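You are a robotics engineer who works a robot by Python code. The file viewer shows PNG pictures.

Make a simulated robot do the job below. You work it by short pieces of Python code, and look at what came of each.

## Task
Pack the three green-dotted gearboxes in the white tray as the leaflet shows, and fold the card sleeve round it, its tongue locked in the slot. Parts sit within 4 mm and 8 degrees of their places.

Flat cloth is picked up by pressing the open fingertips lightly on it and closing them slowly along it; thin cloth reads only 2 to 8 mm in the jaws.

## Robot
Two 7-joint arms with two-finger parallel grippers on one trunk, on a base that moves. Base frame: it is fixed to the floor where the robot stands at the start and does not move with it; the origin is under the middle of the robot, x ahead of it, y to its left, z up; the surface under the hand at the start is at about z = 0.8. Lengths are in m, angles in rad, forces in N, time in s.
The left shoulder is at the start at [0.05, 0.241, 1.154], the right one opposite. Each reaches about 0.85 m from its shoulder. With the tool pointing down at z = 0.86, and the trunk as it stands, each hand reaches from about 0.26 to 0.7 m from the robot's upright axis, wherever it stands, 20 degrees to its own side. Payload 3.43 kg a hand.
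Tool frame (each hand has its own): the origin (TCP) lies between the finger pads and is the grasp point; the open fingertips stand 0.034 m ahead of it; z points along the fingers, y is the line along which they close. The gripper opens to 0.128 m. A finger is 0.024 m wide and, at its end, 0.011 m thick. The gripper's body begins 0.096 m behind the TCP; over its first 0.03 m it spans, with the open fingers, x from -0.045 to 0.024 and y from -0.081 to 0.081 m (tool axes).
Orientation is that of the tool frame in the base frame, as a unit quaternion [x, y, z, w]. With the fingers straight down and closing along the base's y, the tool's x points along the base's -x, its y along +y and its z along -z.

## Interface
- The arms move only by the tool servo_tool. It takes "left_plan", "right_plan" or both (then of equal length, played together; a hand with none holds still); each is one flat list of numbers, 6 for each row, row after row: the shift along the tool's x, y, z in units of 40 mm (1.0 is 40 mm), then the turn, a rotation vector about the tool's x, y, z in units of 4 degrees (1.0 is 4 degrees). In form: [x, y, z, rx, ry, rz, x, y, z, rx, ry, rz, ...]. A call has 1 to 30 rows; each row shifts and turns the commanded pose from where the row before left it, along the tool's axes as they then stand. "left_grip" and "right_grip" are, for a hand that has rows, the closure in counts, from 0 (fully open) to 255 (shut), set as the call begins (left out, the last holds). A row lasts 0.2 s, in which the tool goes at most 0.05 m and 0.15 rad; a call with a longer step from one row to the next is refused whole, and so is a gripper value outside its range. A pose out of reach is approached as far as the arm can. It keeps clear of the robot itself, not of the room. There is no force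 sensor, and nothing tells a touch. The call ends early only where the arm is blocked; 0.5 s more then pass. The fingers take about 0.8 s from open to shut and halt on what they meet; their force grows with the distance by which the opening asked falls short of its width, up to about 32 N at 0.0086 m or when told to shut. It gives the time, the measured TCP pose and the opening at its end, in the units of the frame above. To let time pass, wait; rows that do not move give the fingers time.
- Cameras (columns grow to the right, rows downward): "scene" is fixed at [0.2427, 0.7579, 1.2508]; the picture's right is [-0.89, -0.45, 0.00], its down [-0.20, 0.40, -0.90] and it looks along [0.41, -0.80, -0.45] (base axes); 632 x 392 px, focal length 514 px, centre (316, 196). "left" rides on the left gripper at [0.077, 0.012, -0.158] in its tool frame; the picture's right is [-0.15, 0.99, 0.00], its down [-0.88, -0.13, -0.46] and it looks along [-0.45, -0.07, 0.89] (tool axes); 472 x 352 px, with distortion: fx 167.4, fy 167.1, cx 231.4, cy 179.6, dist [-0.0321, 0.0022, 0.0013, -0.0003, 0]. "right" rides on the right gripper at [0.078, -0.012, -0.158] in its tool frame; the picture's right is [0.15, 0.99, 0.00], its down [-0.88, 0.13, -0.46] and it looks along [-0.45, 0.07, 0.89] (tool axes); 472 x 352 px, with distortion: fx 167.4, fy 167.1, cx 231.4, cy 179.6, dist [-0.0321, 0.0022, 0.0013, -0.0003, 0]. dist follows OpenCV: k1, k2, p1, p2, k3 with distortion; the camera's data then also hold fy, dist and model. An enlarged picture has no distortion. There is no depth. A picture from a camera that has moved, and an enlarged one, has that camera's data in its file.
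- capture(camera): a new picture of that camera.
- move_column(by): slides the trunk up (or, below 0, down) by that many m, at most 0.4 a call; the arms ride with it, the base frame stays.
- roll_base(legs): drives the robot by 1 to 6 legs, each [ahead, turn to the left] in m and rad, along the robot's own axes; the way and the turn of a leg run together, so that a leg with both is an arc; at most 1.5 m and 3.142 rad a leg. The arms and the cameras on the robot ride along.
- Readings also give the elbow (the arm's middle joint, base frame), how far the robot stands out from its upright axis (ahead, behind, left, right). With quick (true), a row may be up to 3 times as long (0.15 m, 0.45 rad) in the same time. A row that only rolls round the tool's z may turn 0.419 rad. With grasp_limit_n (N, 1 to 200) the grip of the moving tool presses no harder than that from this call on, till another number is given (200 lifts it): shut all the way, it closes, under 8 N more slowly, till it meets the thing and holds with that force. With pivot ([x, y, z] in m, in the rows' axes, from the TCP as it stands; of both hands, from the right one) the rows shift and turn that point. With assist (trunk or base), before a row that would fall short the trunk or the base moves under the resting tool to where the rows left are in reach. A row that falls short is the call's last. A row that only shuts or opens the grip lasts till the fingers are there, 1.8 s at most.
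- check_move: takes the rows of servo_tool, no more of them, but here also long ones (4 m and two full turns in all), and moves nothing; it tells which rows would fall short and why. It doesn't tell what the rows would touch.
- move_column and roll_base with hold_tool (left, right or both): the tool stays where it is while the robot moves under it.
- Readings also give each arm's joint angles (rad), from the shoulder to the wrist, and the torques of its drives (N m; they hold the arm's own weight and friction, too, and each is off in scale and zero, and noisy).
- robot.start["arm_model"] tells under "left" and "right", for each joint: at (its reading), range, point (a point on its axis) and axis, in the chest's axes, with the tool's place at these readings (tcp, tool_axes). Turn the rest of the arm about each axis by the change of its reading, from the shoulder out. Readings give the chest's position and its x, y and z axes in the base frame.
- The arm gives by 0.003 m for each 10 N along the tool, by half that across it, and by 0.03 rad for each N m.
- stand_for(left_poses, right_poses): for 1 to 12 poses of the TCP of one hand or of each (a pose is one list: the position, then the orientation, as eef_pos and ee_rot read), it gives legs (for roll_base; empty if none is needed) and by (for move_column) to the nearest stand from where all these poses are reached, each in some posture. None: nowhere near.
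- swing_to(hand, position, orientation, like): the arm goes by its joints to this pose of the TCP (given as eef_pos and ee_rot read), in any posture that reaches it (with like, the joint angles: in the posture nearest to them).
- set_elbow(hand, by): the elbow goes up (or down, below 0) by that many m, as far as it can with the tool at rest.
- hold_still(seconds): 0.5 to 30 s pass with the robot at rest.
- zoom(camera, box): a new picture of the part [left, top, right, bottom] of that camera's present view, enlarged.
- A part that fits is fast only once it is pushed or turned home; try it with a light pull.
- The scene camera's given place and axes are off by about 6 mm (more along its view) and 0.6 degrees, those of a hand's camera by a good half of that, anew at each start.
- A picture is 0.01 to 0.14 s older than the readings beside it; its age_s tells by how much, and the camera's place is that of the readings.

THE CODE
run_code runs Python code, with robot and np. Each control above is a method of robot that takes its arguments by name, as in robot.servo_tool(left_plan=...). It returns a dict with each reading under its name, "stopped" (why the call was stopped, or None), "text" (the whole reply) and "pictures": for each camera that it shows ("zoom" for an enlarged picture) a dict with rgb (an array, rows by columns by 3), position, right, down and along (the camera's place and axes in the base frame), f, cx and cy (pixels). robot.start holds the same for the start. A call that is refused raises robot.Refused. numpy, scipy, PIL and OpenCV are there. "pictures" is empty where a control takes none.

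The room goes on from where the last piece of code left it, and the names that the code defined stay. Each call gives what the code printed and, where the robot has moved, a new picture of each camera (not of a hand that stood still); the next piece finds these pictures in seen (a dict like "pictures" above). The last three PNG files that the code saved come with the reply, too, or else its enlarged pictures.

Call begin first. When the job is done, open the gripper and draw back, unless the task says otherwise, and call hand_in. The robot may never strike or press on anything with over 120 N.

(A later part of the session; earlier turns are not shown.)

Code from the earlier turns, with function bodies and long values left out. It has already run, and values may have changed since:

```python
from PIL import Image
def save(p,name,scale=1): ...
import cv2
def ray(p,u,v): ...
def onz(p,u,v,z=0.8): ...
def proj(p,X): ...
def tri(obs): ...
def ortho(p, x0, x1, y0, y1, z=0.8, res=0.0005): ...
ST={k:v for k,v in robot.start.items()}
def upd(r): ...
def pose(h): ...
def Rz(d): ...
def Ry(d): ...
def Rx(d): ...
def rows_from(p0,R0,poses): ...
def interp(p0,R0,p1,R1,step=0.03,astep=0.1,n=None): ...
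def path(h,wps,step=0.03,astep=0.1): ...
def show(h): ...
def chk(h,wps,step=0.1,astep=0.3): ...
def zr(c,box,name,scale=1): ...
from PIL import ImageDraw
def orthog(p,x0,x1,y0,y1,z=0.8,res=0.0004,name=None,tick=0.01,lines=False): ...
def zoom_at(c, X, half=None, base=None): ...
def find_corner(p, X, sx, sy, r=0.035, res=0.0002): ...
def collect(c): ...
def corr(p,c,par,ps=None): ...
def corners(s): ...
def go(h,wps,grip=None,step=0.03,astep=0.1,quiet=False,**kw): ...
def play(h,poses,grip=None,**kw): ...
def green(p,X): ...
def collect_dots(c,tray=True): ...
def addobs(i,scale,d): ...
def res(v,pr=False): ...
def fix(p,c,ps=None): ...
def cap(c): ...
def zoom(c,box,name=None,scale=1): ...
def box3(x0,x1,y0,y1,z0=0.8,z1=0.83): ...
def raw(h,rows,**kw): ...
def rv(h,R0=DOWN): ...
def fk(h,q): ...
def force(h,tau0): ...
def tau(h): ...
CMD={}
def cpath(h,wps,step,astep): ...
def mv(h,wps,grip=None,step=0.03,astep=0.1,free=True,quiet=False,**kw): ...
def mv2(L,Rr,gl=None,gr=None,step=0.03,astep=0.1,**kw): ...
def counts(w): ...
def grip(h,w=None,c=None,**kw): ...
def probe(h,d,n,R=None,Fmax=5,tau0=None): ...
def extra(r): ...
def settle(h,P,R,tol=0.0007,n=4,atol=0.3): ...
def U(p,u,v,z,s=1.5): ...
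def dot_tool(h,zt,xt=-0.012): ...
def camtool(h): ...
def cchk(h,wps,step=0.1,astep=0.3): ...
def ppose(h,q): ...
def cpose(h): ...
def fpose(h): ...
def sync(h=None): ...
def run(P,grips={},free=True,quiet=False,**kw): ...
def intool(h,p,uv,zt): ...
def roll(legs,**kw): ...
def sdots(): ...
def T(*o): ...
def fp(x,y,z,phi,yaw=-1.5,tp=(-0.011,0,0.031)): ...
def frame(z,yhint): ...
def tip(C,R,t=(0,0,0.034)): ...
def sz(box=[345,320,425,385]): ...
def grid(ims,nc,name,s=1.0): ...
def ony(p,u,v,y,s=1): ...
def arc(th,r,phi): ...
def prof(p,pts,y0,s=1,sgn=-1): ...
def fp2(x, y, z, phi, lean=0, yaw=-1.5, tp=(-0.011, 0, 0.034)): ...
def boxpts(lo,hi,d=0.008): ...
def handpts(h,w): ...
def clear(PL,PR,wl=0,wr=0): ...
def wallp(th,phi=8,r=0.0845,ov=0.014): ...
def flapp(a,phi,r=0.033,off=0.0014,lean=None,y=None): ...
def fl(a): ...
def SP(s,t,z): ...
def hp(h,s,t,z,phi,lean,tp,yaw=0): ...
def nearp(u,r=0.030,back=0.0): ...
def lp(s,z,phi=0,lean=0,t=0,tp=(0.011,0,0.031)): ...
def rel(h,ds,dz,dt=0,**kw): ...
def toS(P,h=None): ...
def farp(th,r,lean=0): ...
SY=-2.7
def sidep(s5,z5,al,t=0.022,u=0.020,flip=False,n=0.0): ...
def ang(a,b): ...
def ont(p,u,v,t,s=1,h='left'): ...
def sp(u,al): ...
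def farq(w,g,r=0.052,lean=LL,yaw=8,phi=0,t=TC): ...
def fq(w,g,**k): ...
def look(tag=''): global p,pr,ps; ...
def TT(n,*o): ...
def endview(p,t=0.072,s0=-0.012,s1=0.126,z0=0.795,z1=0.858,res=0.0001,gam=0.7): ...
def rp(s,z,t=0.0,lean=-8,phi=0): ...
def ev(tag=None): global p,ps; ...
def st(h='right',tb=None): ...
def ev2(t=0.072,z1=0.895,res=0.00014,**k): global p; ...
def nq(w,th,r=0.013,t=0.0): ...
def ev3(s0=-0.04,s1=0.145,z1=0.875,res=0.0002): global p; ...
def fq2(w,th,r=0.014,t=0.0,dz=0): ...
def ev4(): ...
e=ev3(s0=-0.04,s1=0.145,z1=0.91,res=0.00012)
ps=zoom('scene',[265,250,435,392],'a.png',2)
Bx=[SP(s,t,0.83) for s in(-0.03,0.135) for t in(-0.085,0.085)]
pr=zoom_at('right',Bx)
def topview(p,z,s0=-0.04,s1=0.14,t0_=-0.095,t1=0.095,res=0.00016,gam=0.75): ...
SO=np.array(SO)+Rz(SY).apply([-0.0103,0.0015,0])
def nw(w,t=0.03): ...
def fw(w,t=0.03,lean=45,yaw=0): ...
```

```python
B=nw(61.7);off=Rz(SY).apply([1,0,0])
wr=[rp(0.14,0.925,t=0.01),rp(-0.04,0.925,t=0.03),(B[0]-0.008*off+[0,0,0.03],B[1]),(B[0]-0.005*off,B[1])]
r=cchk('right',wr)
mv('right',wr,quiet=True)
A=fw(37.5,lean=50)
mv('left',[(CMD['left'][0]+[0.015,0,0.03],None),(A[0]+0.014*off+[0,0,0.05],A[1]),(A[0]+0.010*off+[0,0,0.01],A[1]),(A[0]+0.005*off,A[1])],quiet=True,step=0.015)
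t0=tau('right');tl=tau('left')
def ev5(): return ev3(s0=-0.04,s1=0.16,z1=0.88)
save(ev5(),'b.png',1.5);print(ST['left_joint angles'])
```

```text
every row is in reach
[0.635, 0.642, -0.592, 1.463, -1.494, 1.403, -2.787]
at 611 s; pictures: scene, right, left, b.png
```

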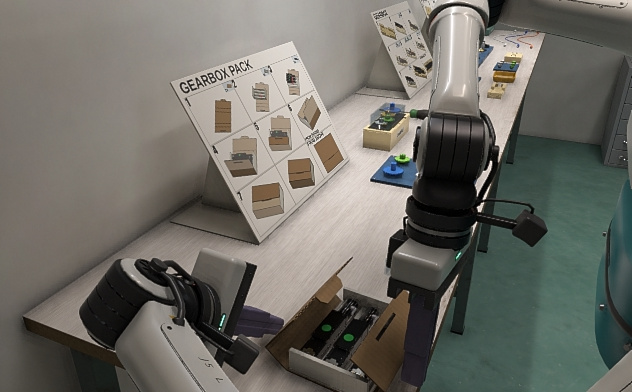

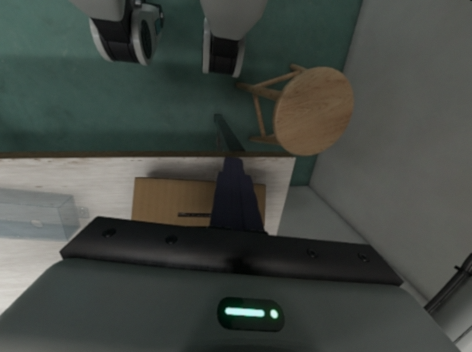

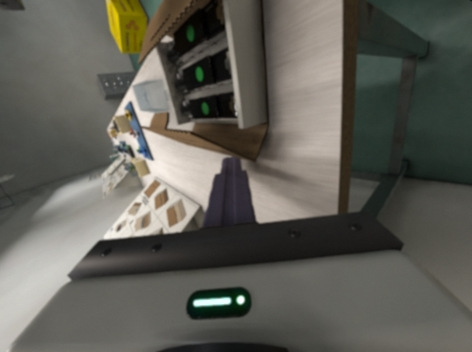

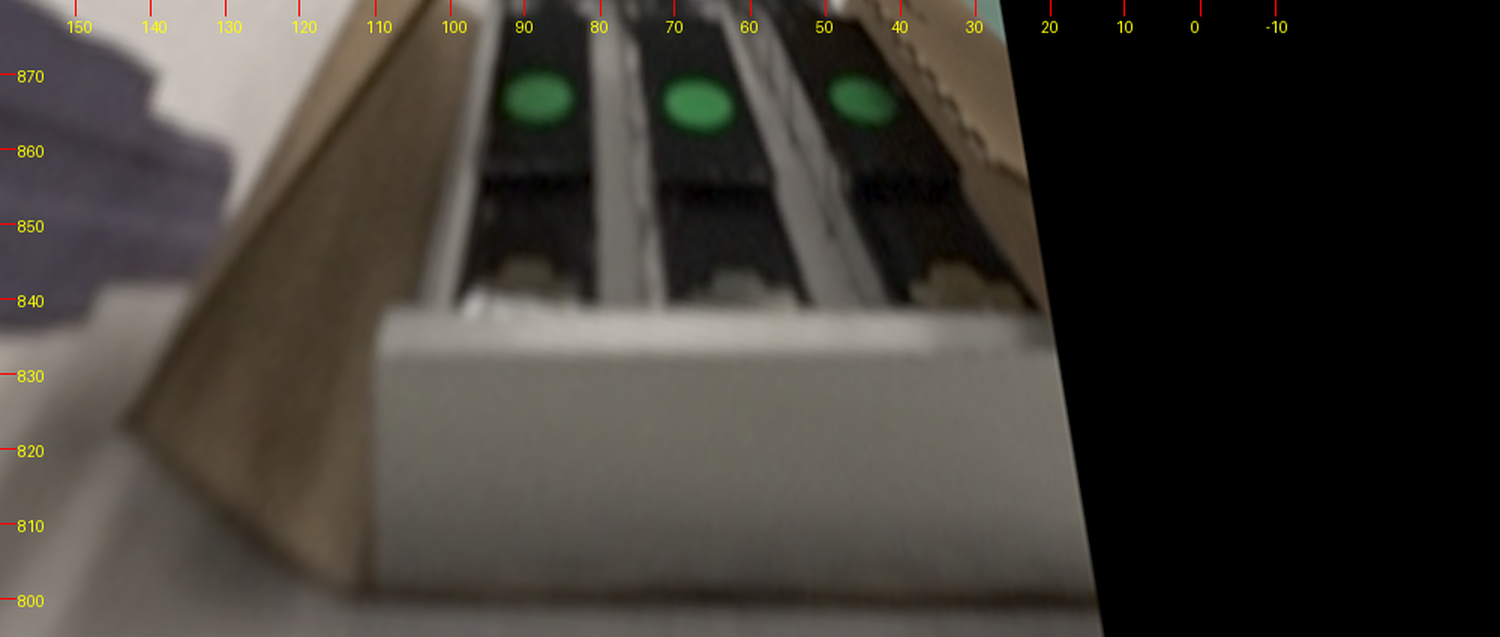

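```python
def mv2(L,Rr): return run({'left':L,'right':Rr},{},False,True)
def FW(w): return fw(w,lean=50)
def mid(A,B,u): return (A[0]*(1-u)+B[0]*u,B[1])
mv2([mid(CMD['left'],FW(37.5),u) for u in(.4,.7,1)],[mid(CMD['right'],nw(61.7),u) for u in(.4,.7,1)])
E=[]
for (a0,a1),(b0,b1) in[((37.5,52),(61.7,74)),((52,62),(74,85))]:
    mv2([FW(x) for x in np.linspace(a0,a1,6)[1:]],[nw(x) for x in np.linspace(b0,b1,6)[1:]])
    st('left',tl);st('right',t0);E.append(ev5())
grid(E,1,'b.png',1.3)
```

```text
[1.1 0.4 0.3] [144.8  57.2 846.1] [146.5  56.  846.2]
[-1.   0.1 -1.4] [-20.9  25.1 857.9] [-20.1  25.3 856. ]
[ 1.9 -0.3  0.7] [140.8  56.7 848.3] [141.1  56.  849.7]
[-1.8  0.9 -0.8] [-15.1  25.  859.2] [-13.8  25.3 857.2]
at 615 s; pictures: scene, right, left, b.png
```

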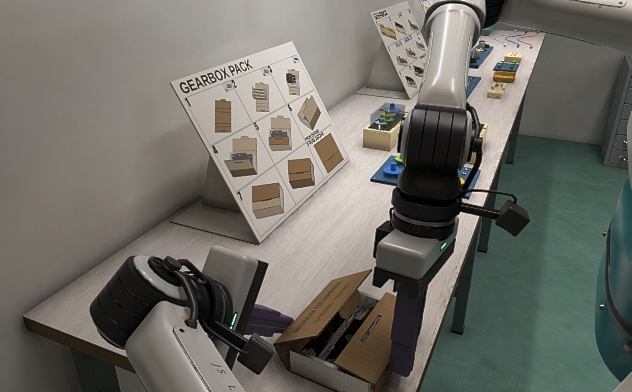

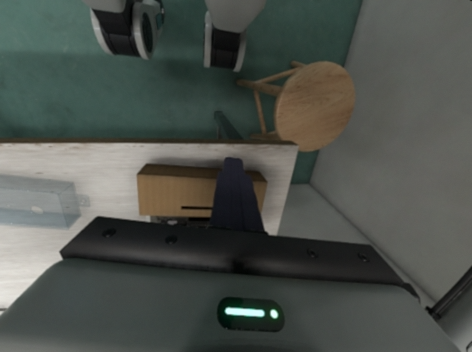

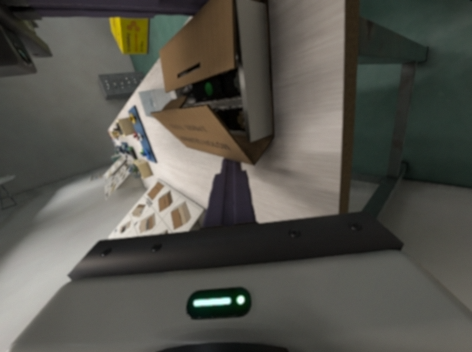

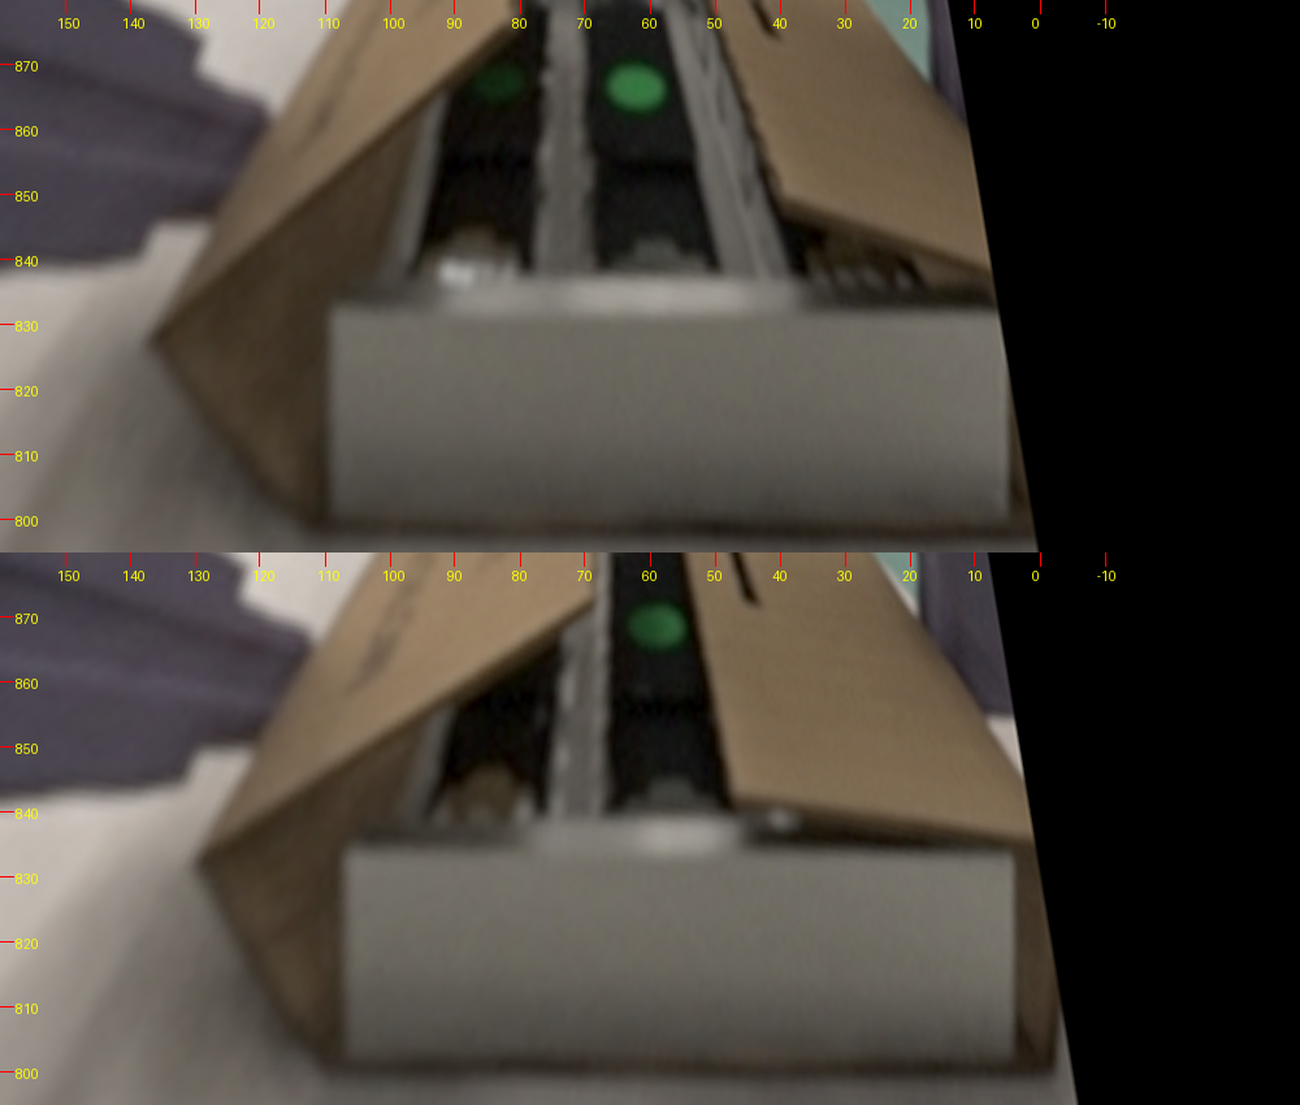

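```python
def lk():
    global ps,pq
    ps=zoom('scene',[300,285,420,375],'a.png',2)
    Bx=[SP(s,t,z) for s in(0.025,0.075) for t in(-0.04,0.075) for z in(0.835,0.86)]
    pq=zoom_at('left',Bx);save(pq,'c.png',2)
    save(ev5(),'b.png',1.4)
mv('left',[FW(x) for x in np.linspace(62,73,6)[1:]],free=False,quiet=True)
st('left',tl);st('right',t0);lk()
```

```text
[ 2.2 -0.5  0.4] [134.7  57.2 850.9] [134.6  56.  852.4]
[-1.9  0.1 -0.1] [-15.   24.7 859.3] [-13.8  25.3 857.2]
at 616 s; pictures: scene, left, a.png, c.png, b.png
```

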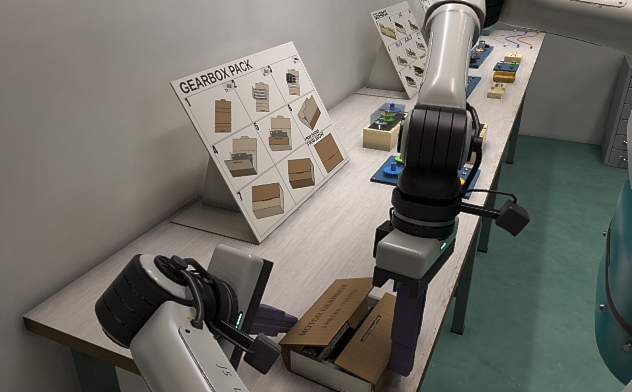

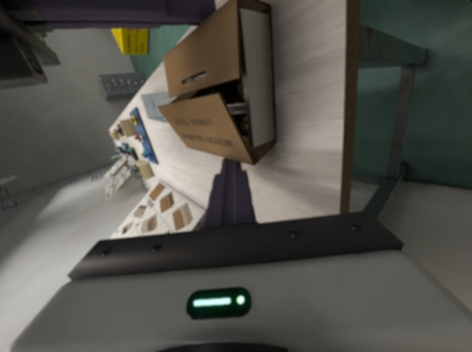

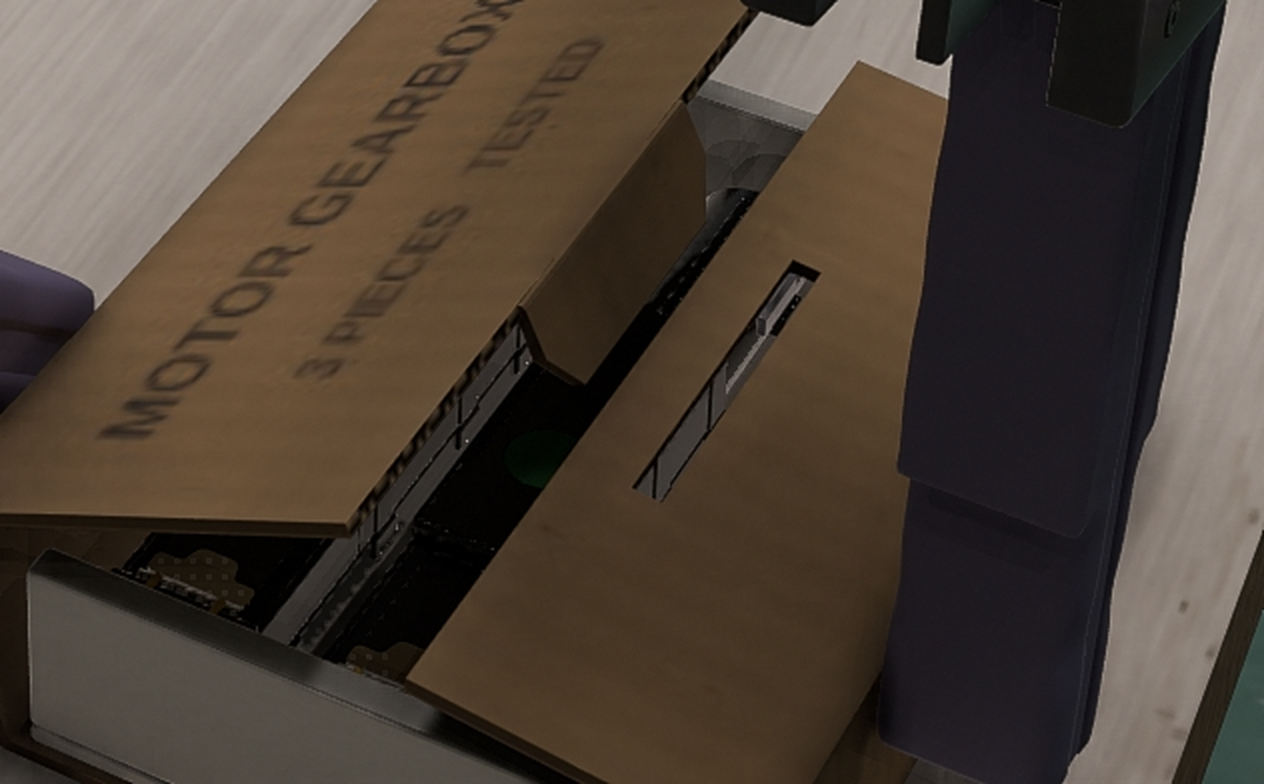

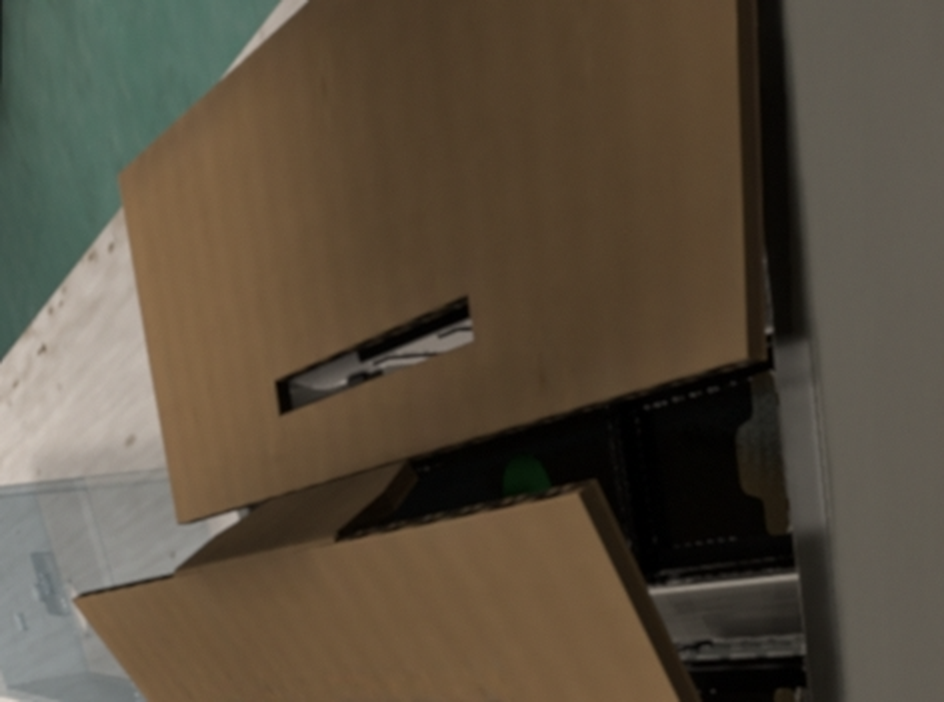

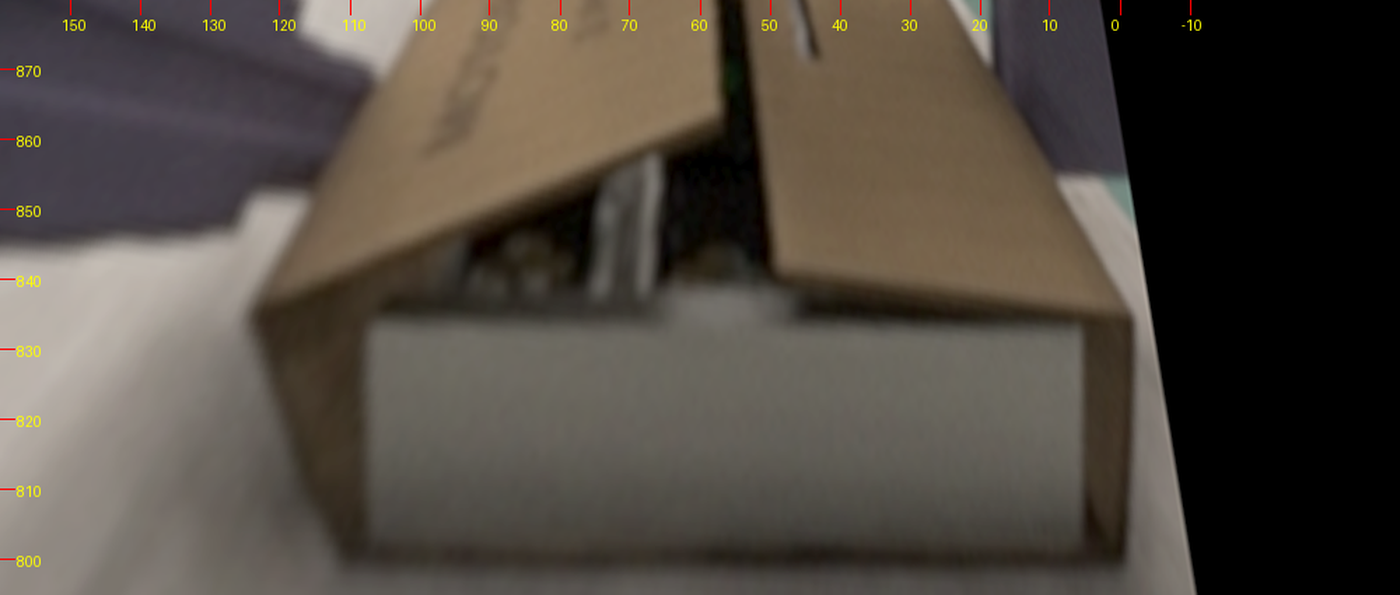

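```python
S=[];E=[]
for a0,a1 in[(73,79),(79,83),(83,86)]:
    mv('left',[FW(x) for x in np.linspace(a0,a1,4)[1:]],free=False,quiet=True)
    st('left',tl);st('right',t0)
    S.append(robot.zoom(camera='scene',box=[300,285,420,375])['pictures']['zoom']['rgb']);E.append(ev5())
lk();grid(E,1,'b.png',1);grid(S,3,'c.png',1)
```

```text
[ 1.8 -0.8 -1.1] [131.2  56.1 852.9] [130.8  56.  853.3]
[-1.9 -0.1 -0.2] [-14.9  24.7 859.3] [-13.8  25.3 857.2]
[ 2.4 -1.  -1.9] [128.1  56.4 853.1] [128.3  56.  853.7]
[-1.9 -0.   0. ] [-15.   24.8 859.3] [-13.8  25.3 857.2]
[ 2.3 -1.2  0.6] [126.3  56.3 854. ] [126.4  56.  853.9]
[-2.3  0.   0.3] [-15.2  24.8 859.3] [-13.8  25.3 857.2]
at 619 s; pictures: scene, left, a.png, b.png, c.png
```

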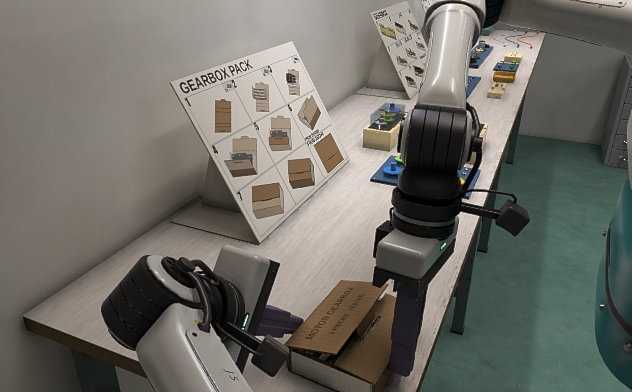

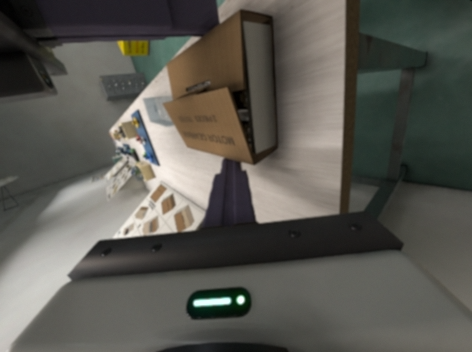

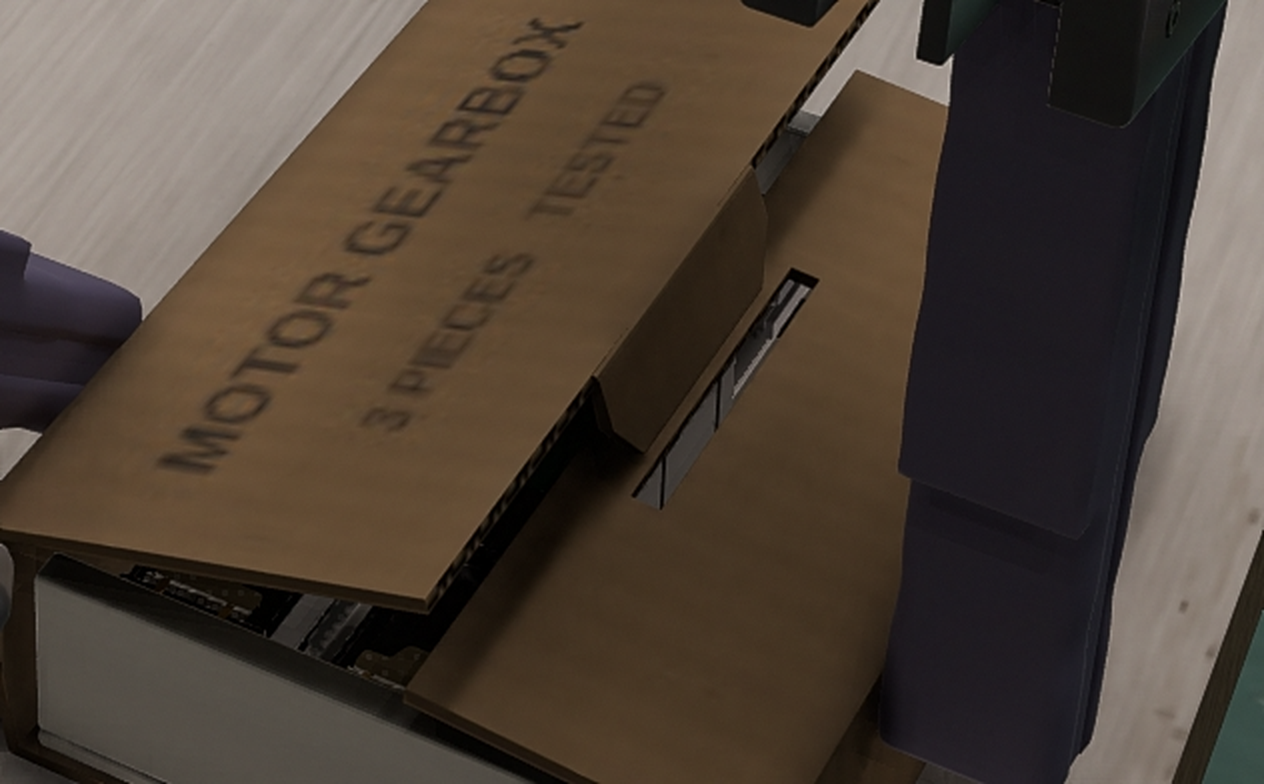

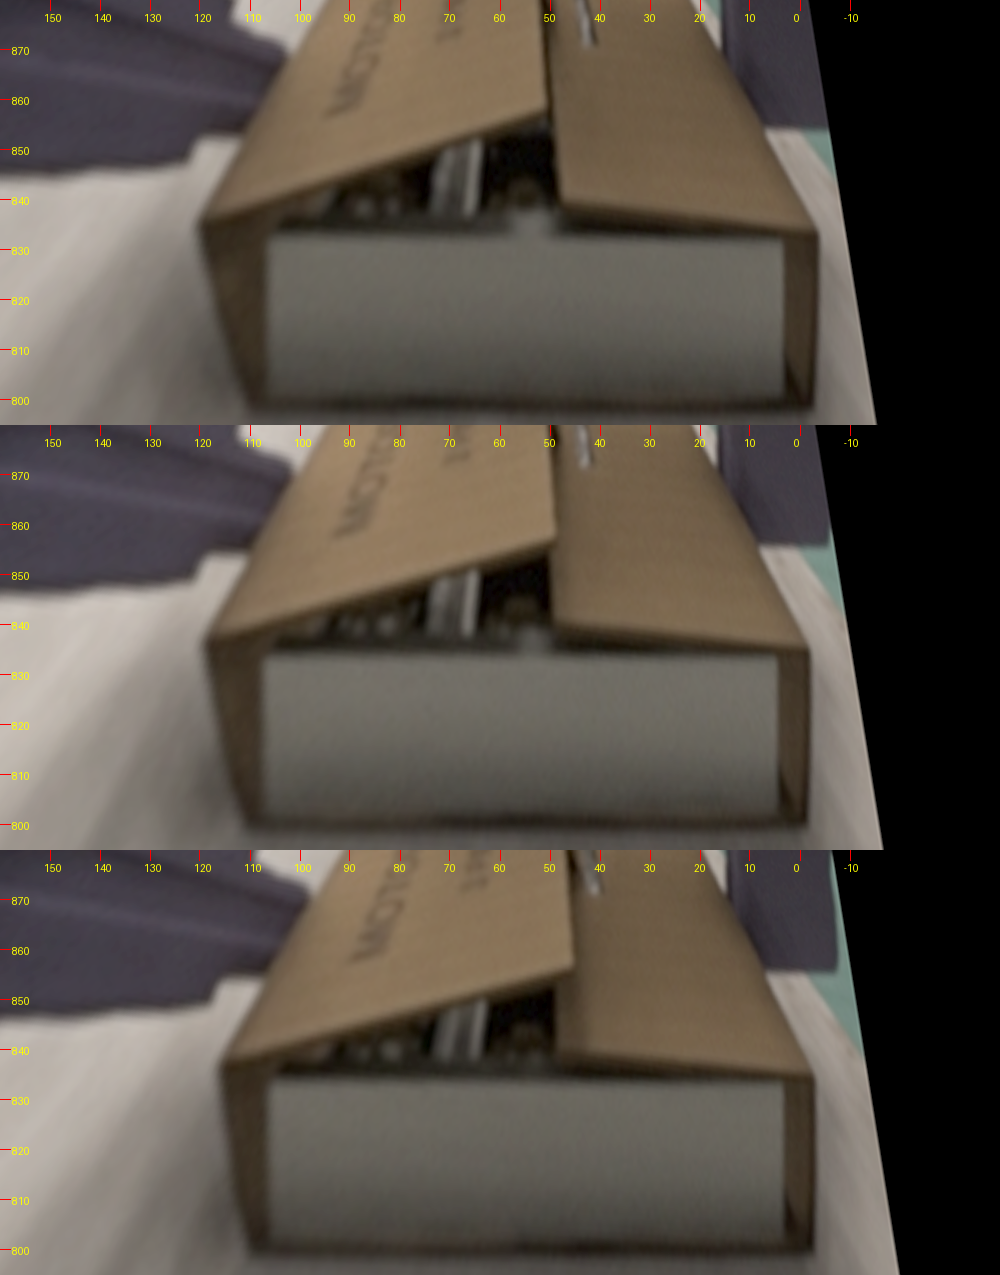

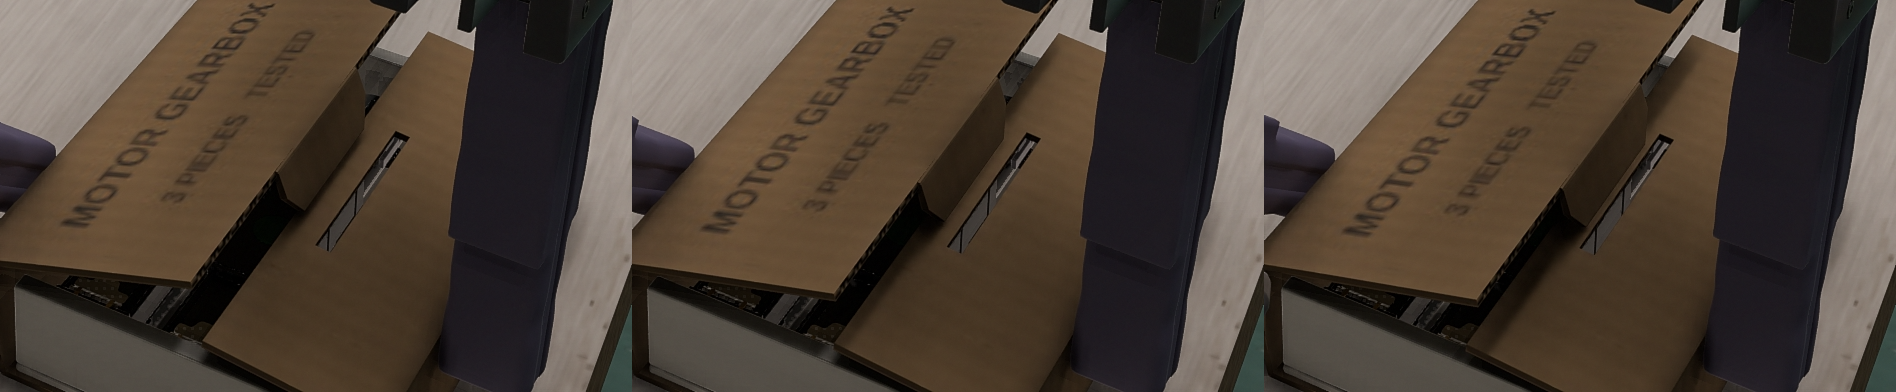

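```python
S=[];E=[]
for a0,a1 in[(86,88.5),(88.5,91),(91,93)]:
    mv('left',[FW(x) for x in np.linspace(a0,a1,3)[1:]],free=False,quiet=True)
    st('left',tl);st('right',t0)
    S.append(robot.zoom(camera='scene',box=[300,285,420,375])['pictures']['zoom']['rgb']);E.append(ev5())
lk();grid(E,1,'b.png',1);grid(S,3,'c.png',1)
```

```text
[ 2.  -0.3  0.3] [125.3  56.9 855. ] [124.8  56.  854. ]
[-2.2  0.6 -1. ] [-15.2  24.9 859.3] [-13.8  25.3 857.2]
[ 2.1 -0.2 -0.1] [124.1  56.1 853.7] [123.2  56.  854. ]
[-2.6  0.4 -0.2] [-15.2  24.8 859.4] [-13.8  25.3 857.2]
[1.9 0.6 0.1] [123.8  56.  853.7] [121.9  56.  854. ]
[-2.6 -0.3 -1. ] [-15.   24.9 859.4] [-13.8  25.3 857.2]
at 620 s; pictures: scene, left, a.png, b.png, c.png
```

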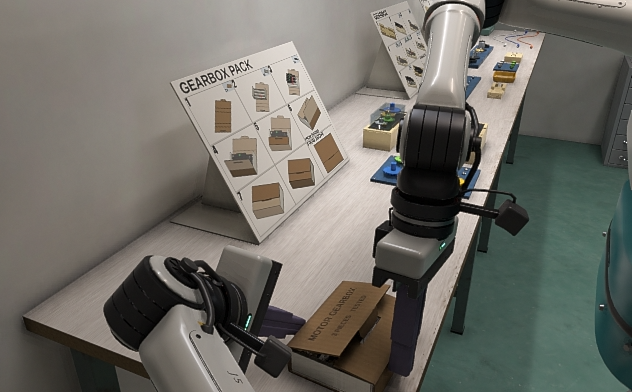

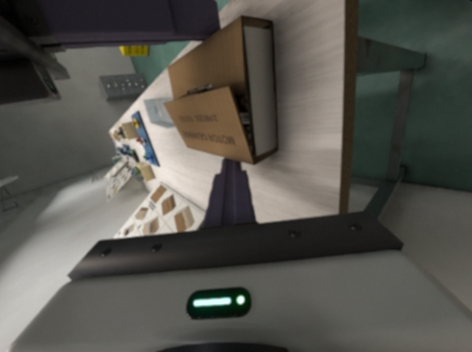

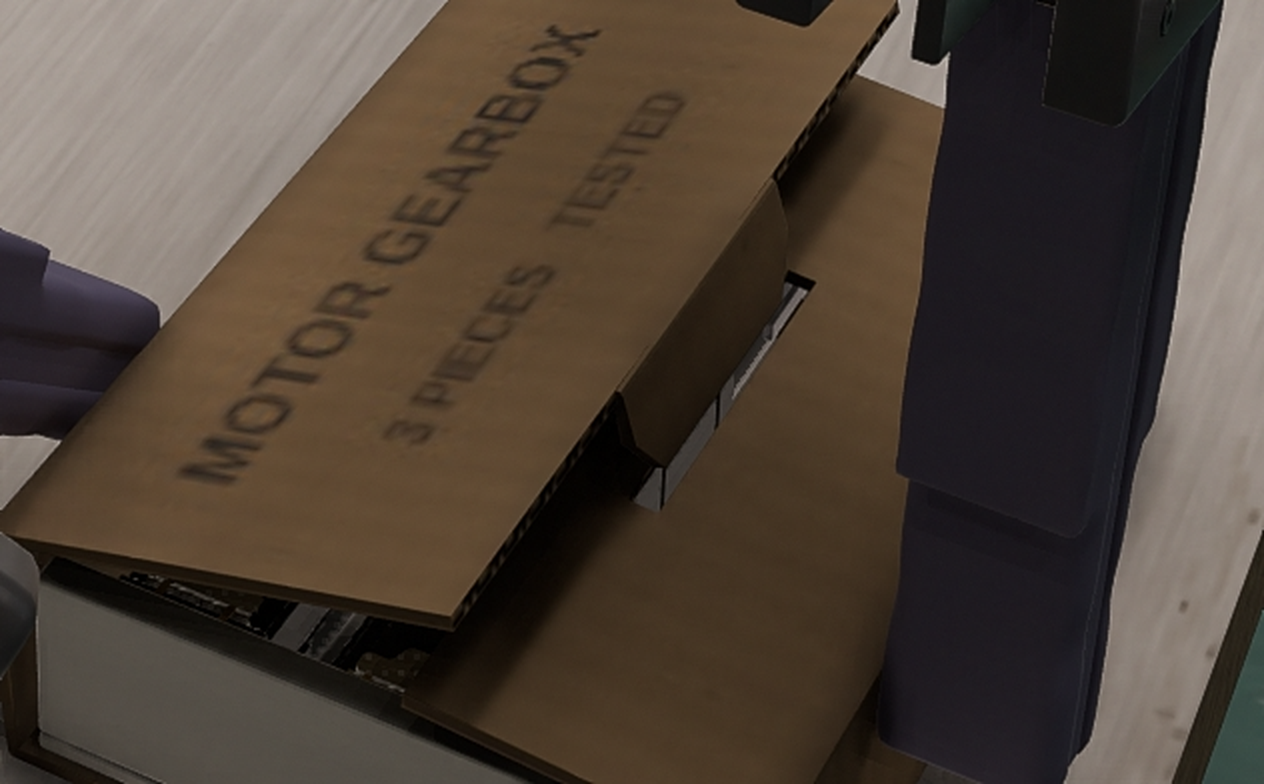

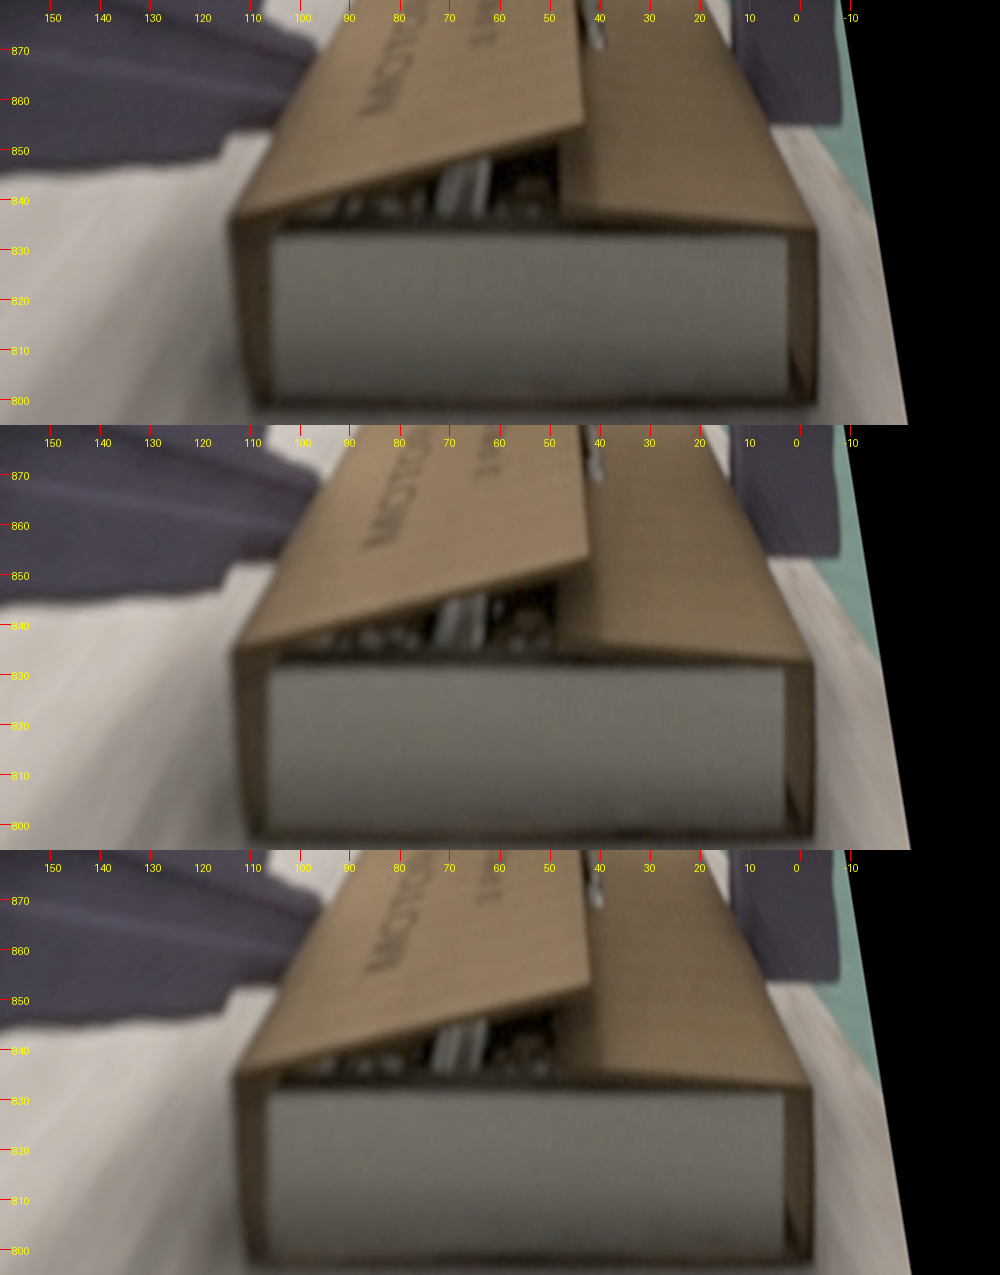

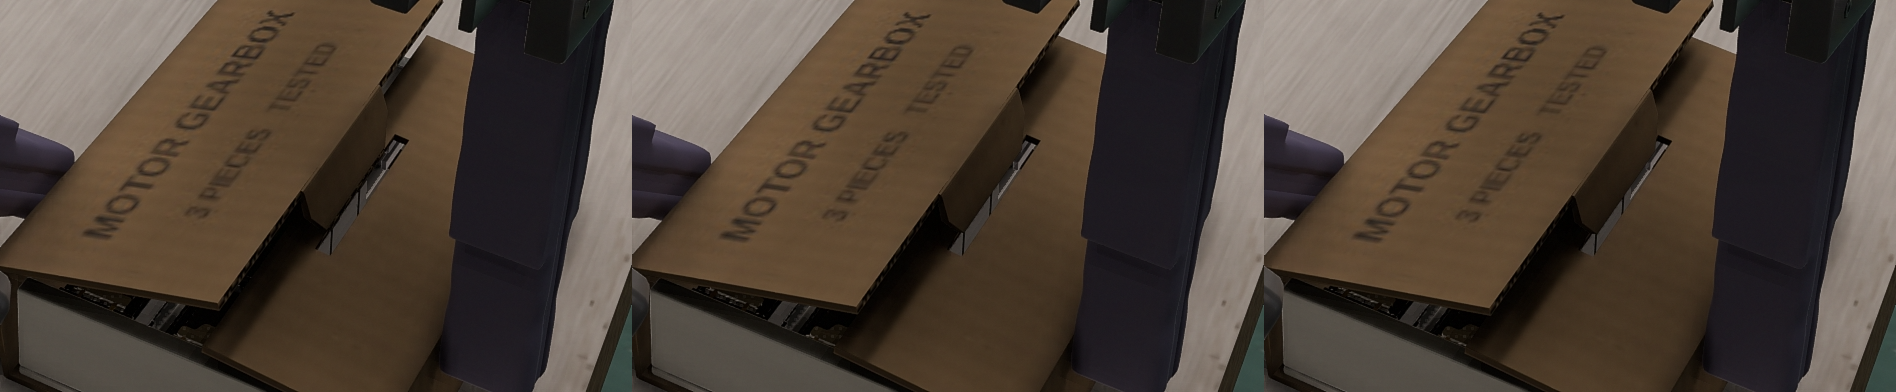

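```python
S=[];E=[]
for i in range(2):
    rel('left',-0.0014,0)
    st('left',tl);st('right',t0)
    S.append(robot.zoom(camera='scene',box=[300,285,420,375])['pictures']['zoom']['rgb']);E.append(ev5())
lk();grid(E,1,'b.png',1.2);grid(S,2,'c.png',1)
```

```text
[ 2.3 -1.1  0.8] [121.2  56.4 854.7] [120.5  56.  854. ]
[-2.6 -0.3 -0.1] [-14.8  25.  859.4] [-13.8  25.3 857.2]
[ 3.3 -0.2  1.4] [118.2  57.6 853.6] [119.1  56.  854. ]
[-2.7 -0.4 -0.1] [-14.9  25.  859.4] [-13.8  25.3 857.2]
at 621 s; pictures: scene, left, a.png, b.png, c.png
```

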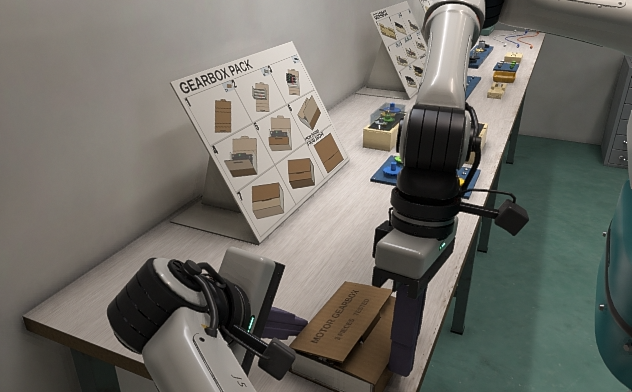

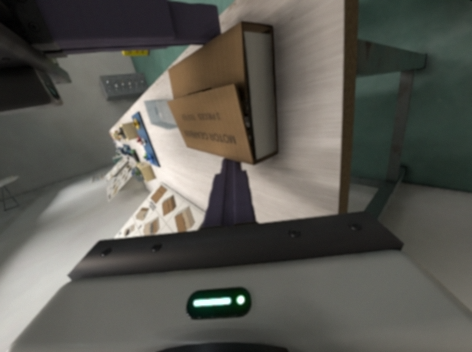

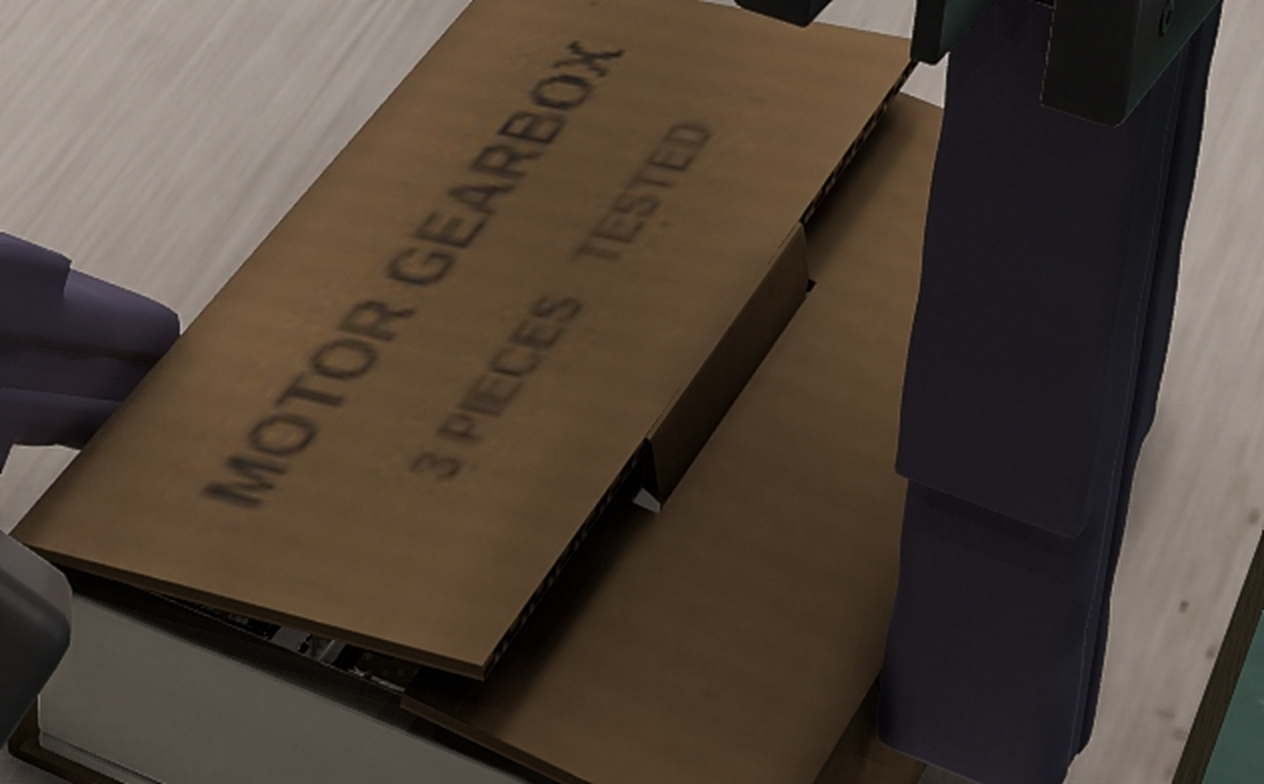

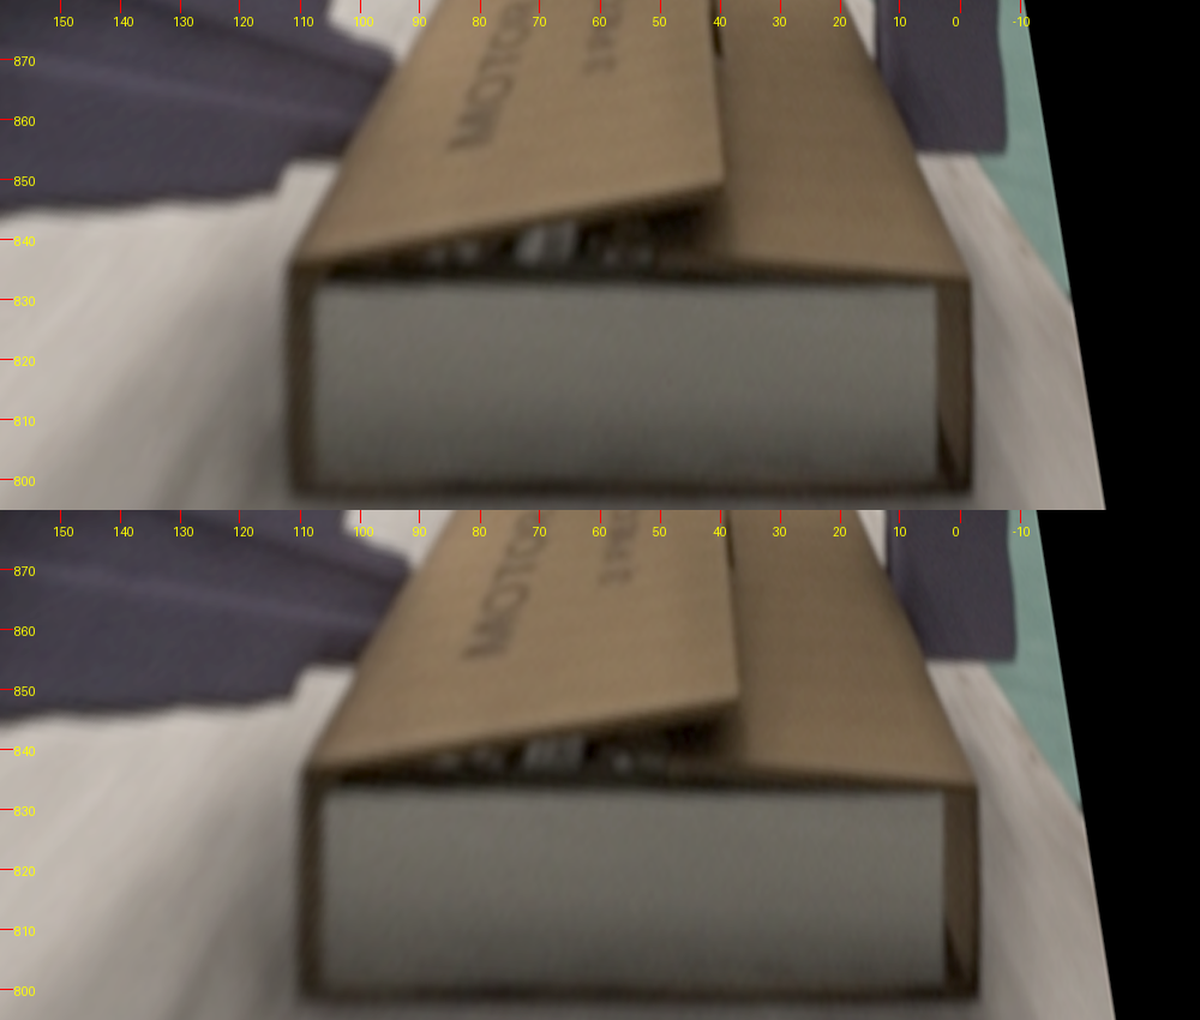

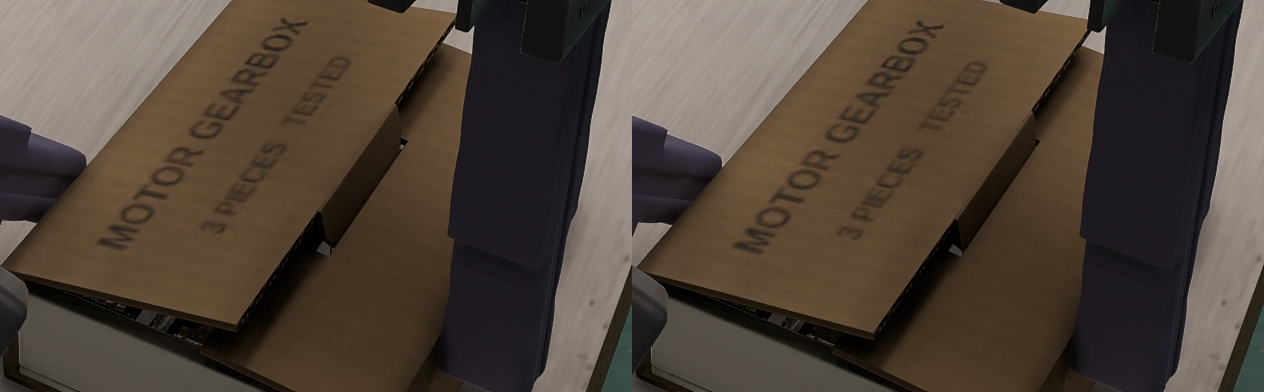

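```python
S=[];E=[]
for i in range(2):
    rel('right',-0.0008,0)
    st('left',tl);st('right',t0)
    S.append(robot.zoom(camera='scene',box=[300,285,420,375])['pictures']['zoom']['rgb']);E.append(ev5())
lk();grid(E,1,'b.png',1.2);grid(S,2,'c.png',1)
```

```text
[ 3.1 -0.8  1.4] [118.   57.5 853.6] [119.1  56.  854. ]
[-1.7 -0.2 -0.3] [-15.1  25.  859.4] [-14.6  25.3 857.2]
[ 2.1 -0.1  1. ] [117.9  56.7 853.8] [119.1  56.  854. ]
[-1.7 -0.4 -0.4] [-16.6  23.7 858.8] [-15.4  25.3 857.2]
at 622 s; pictures: scene, a.png, b.png, c.png
```

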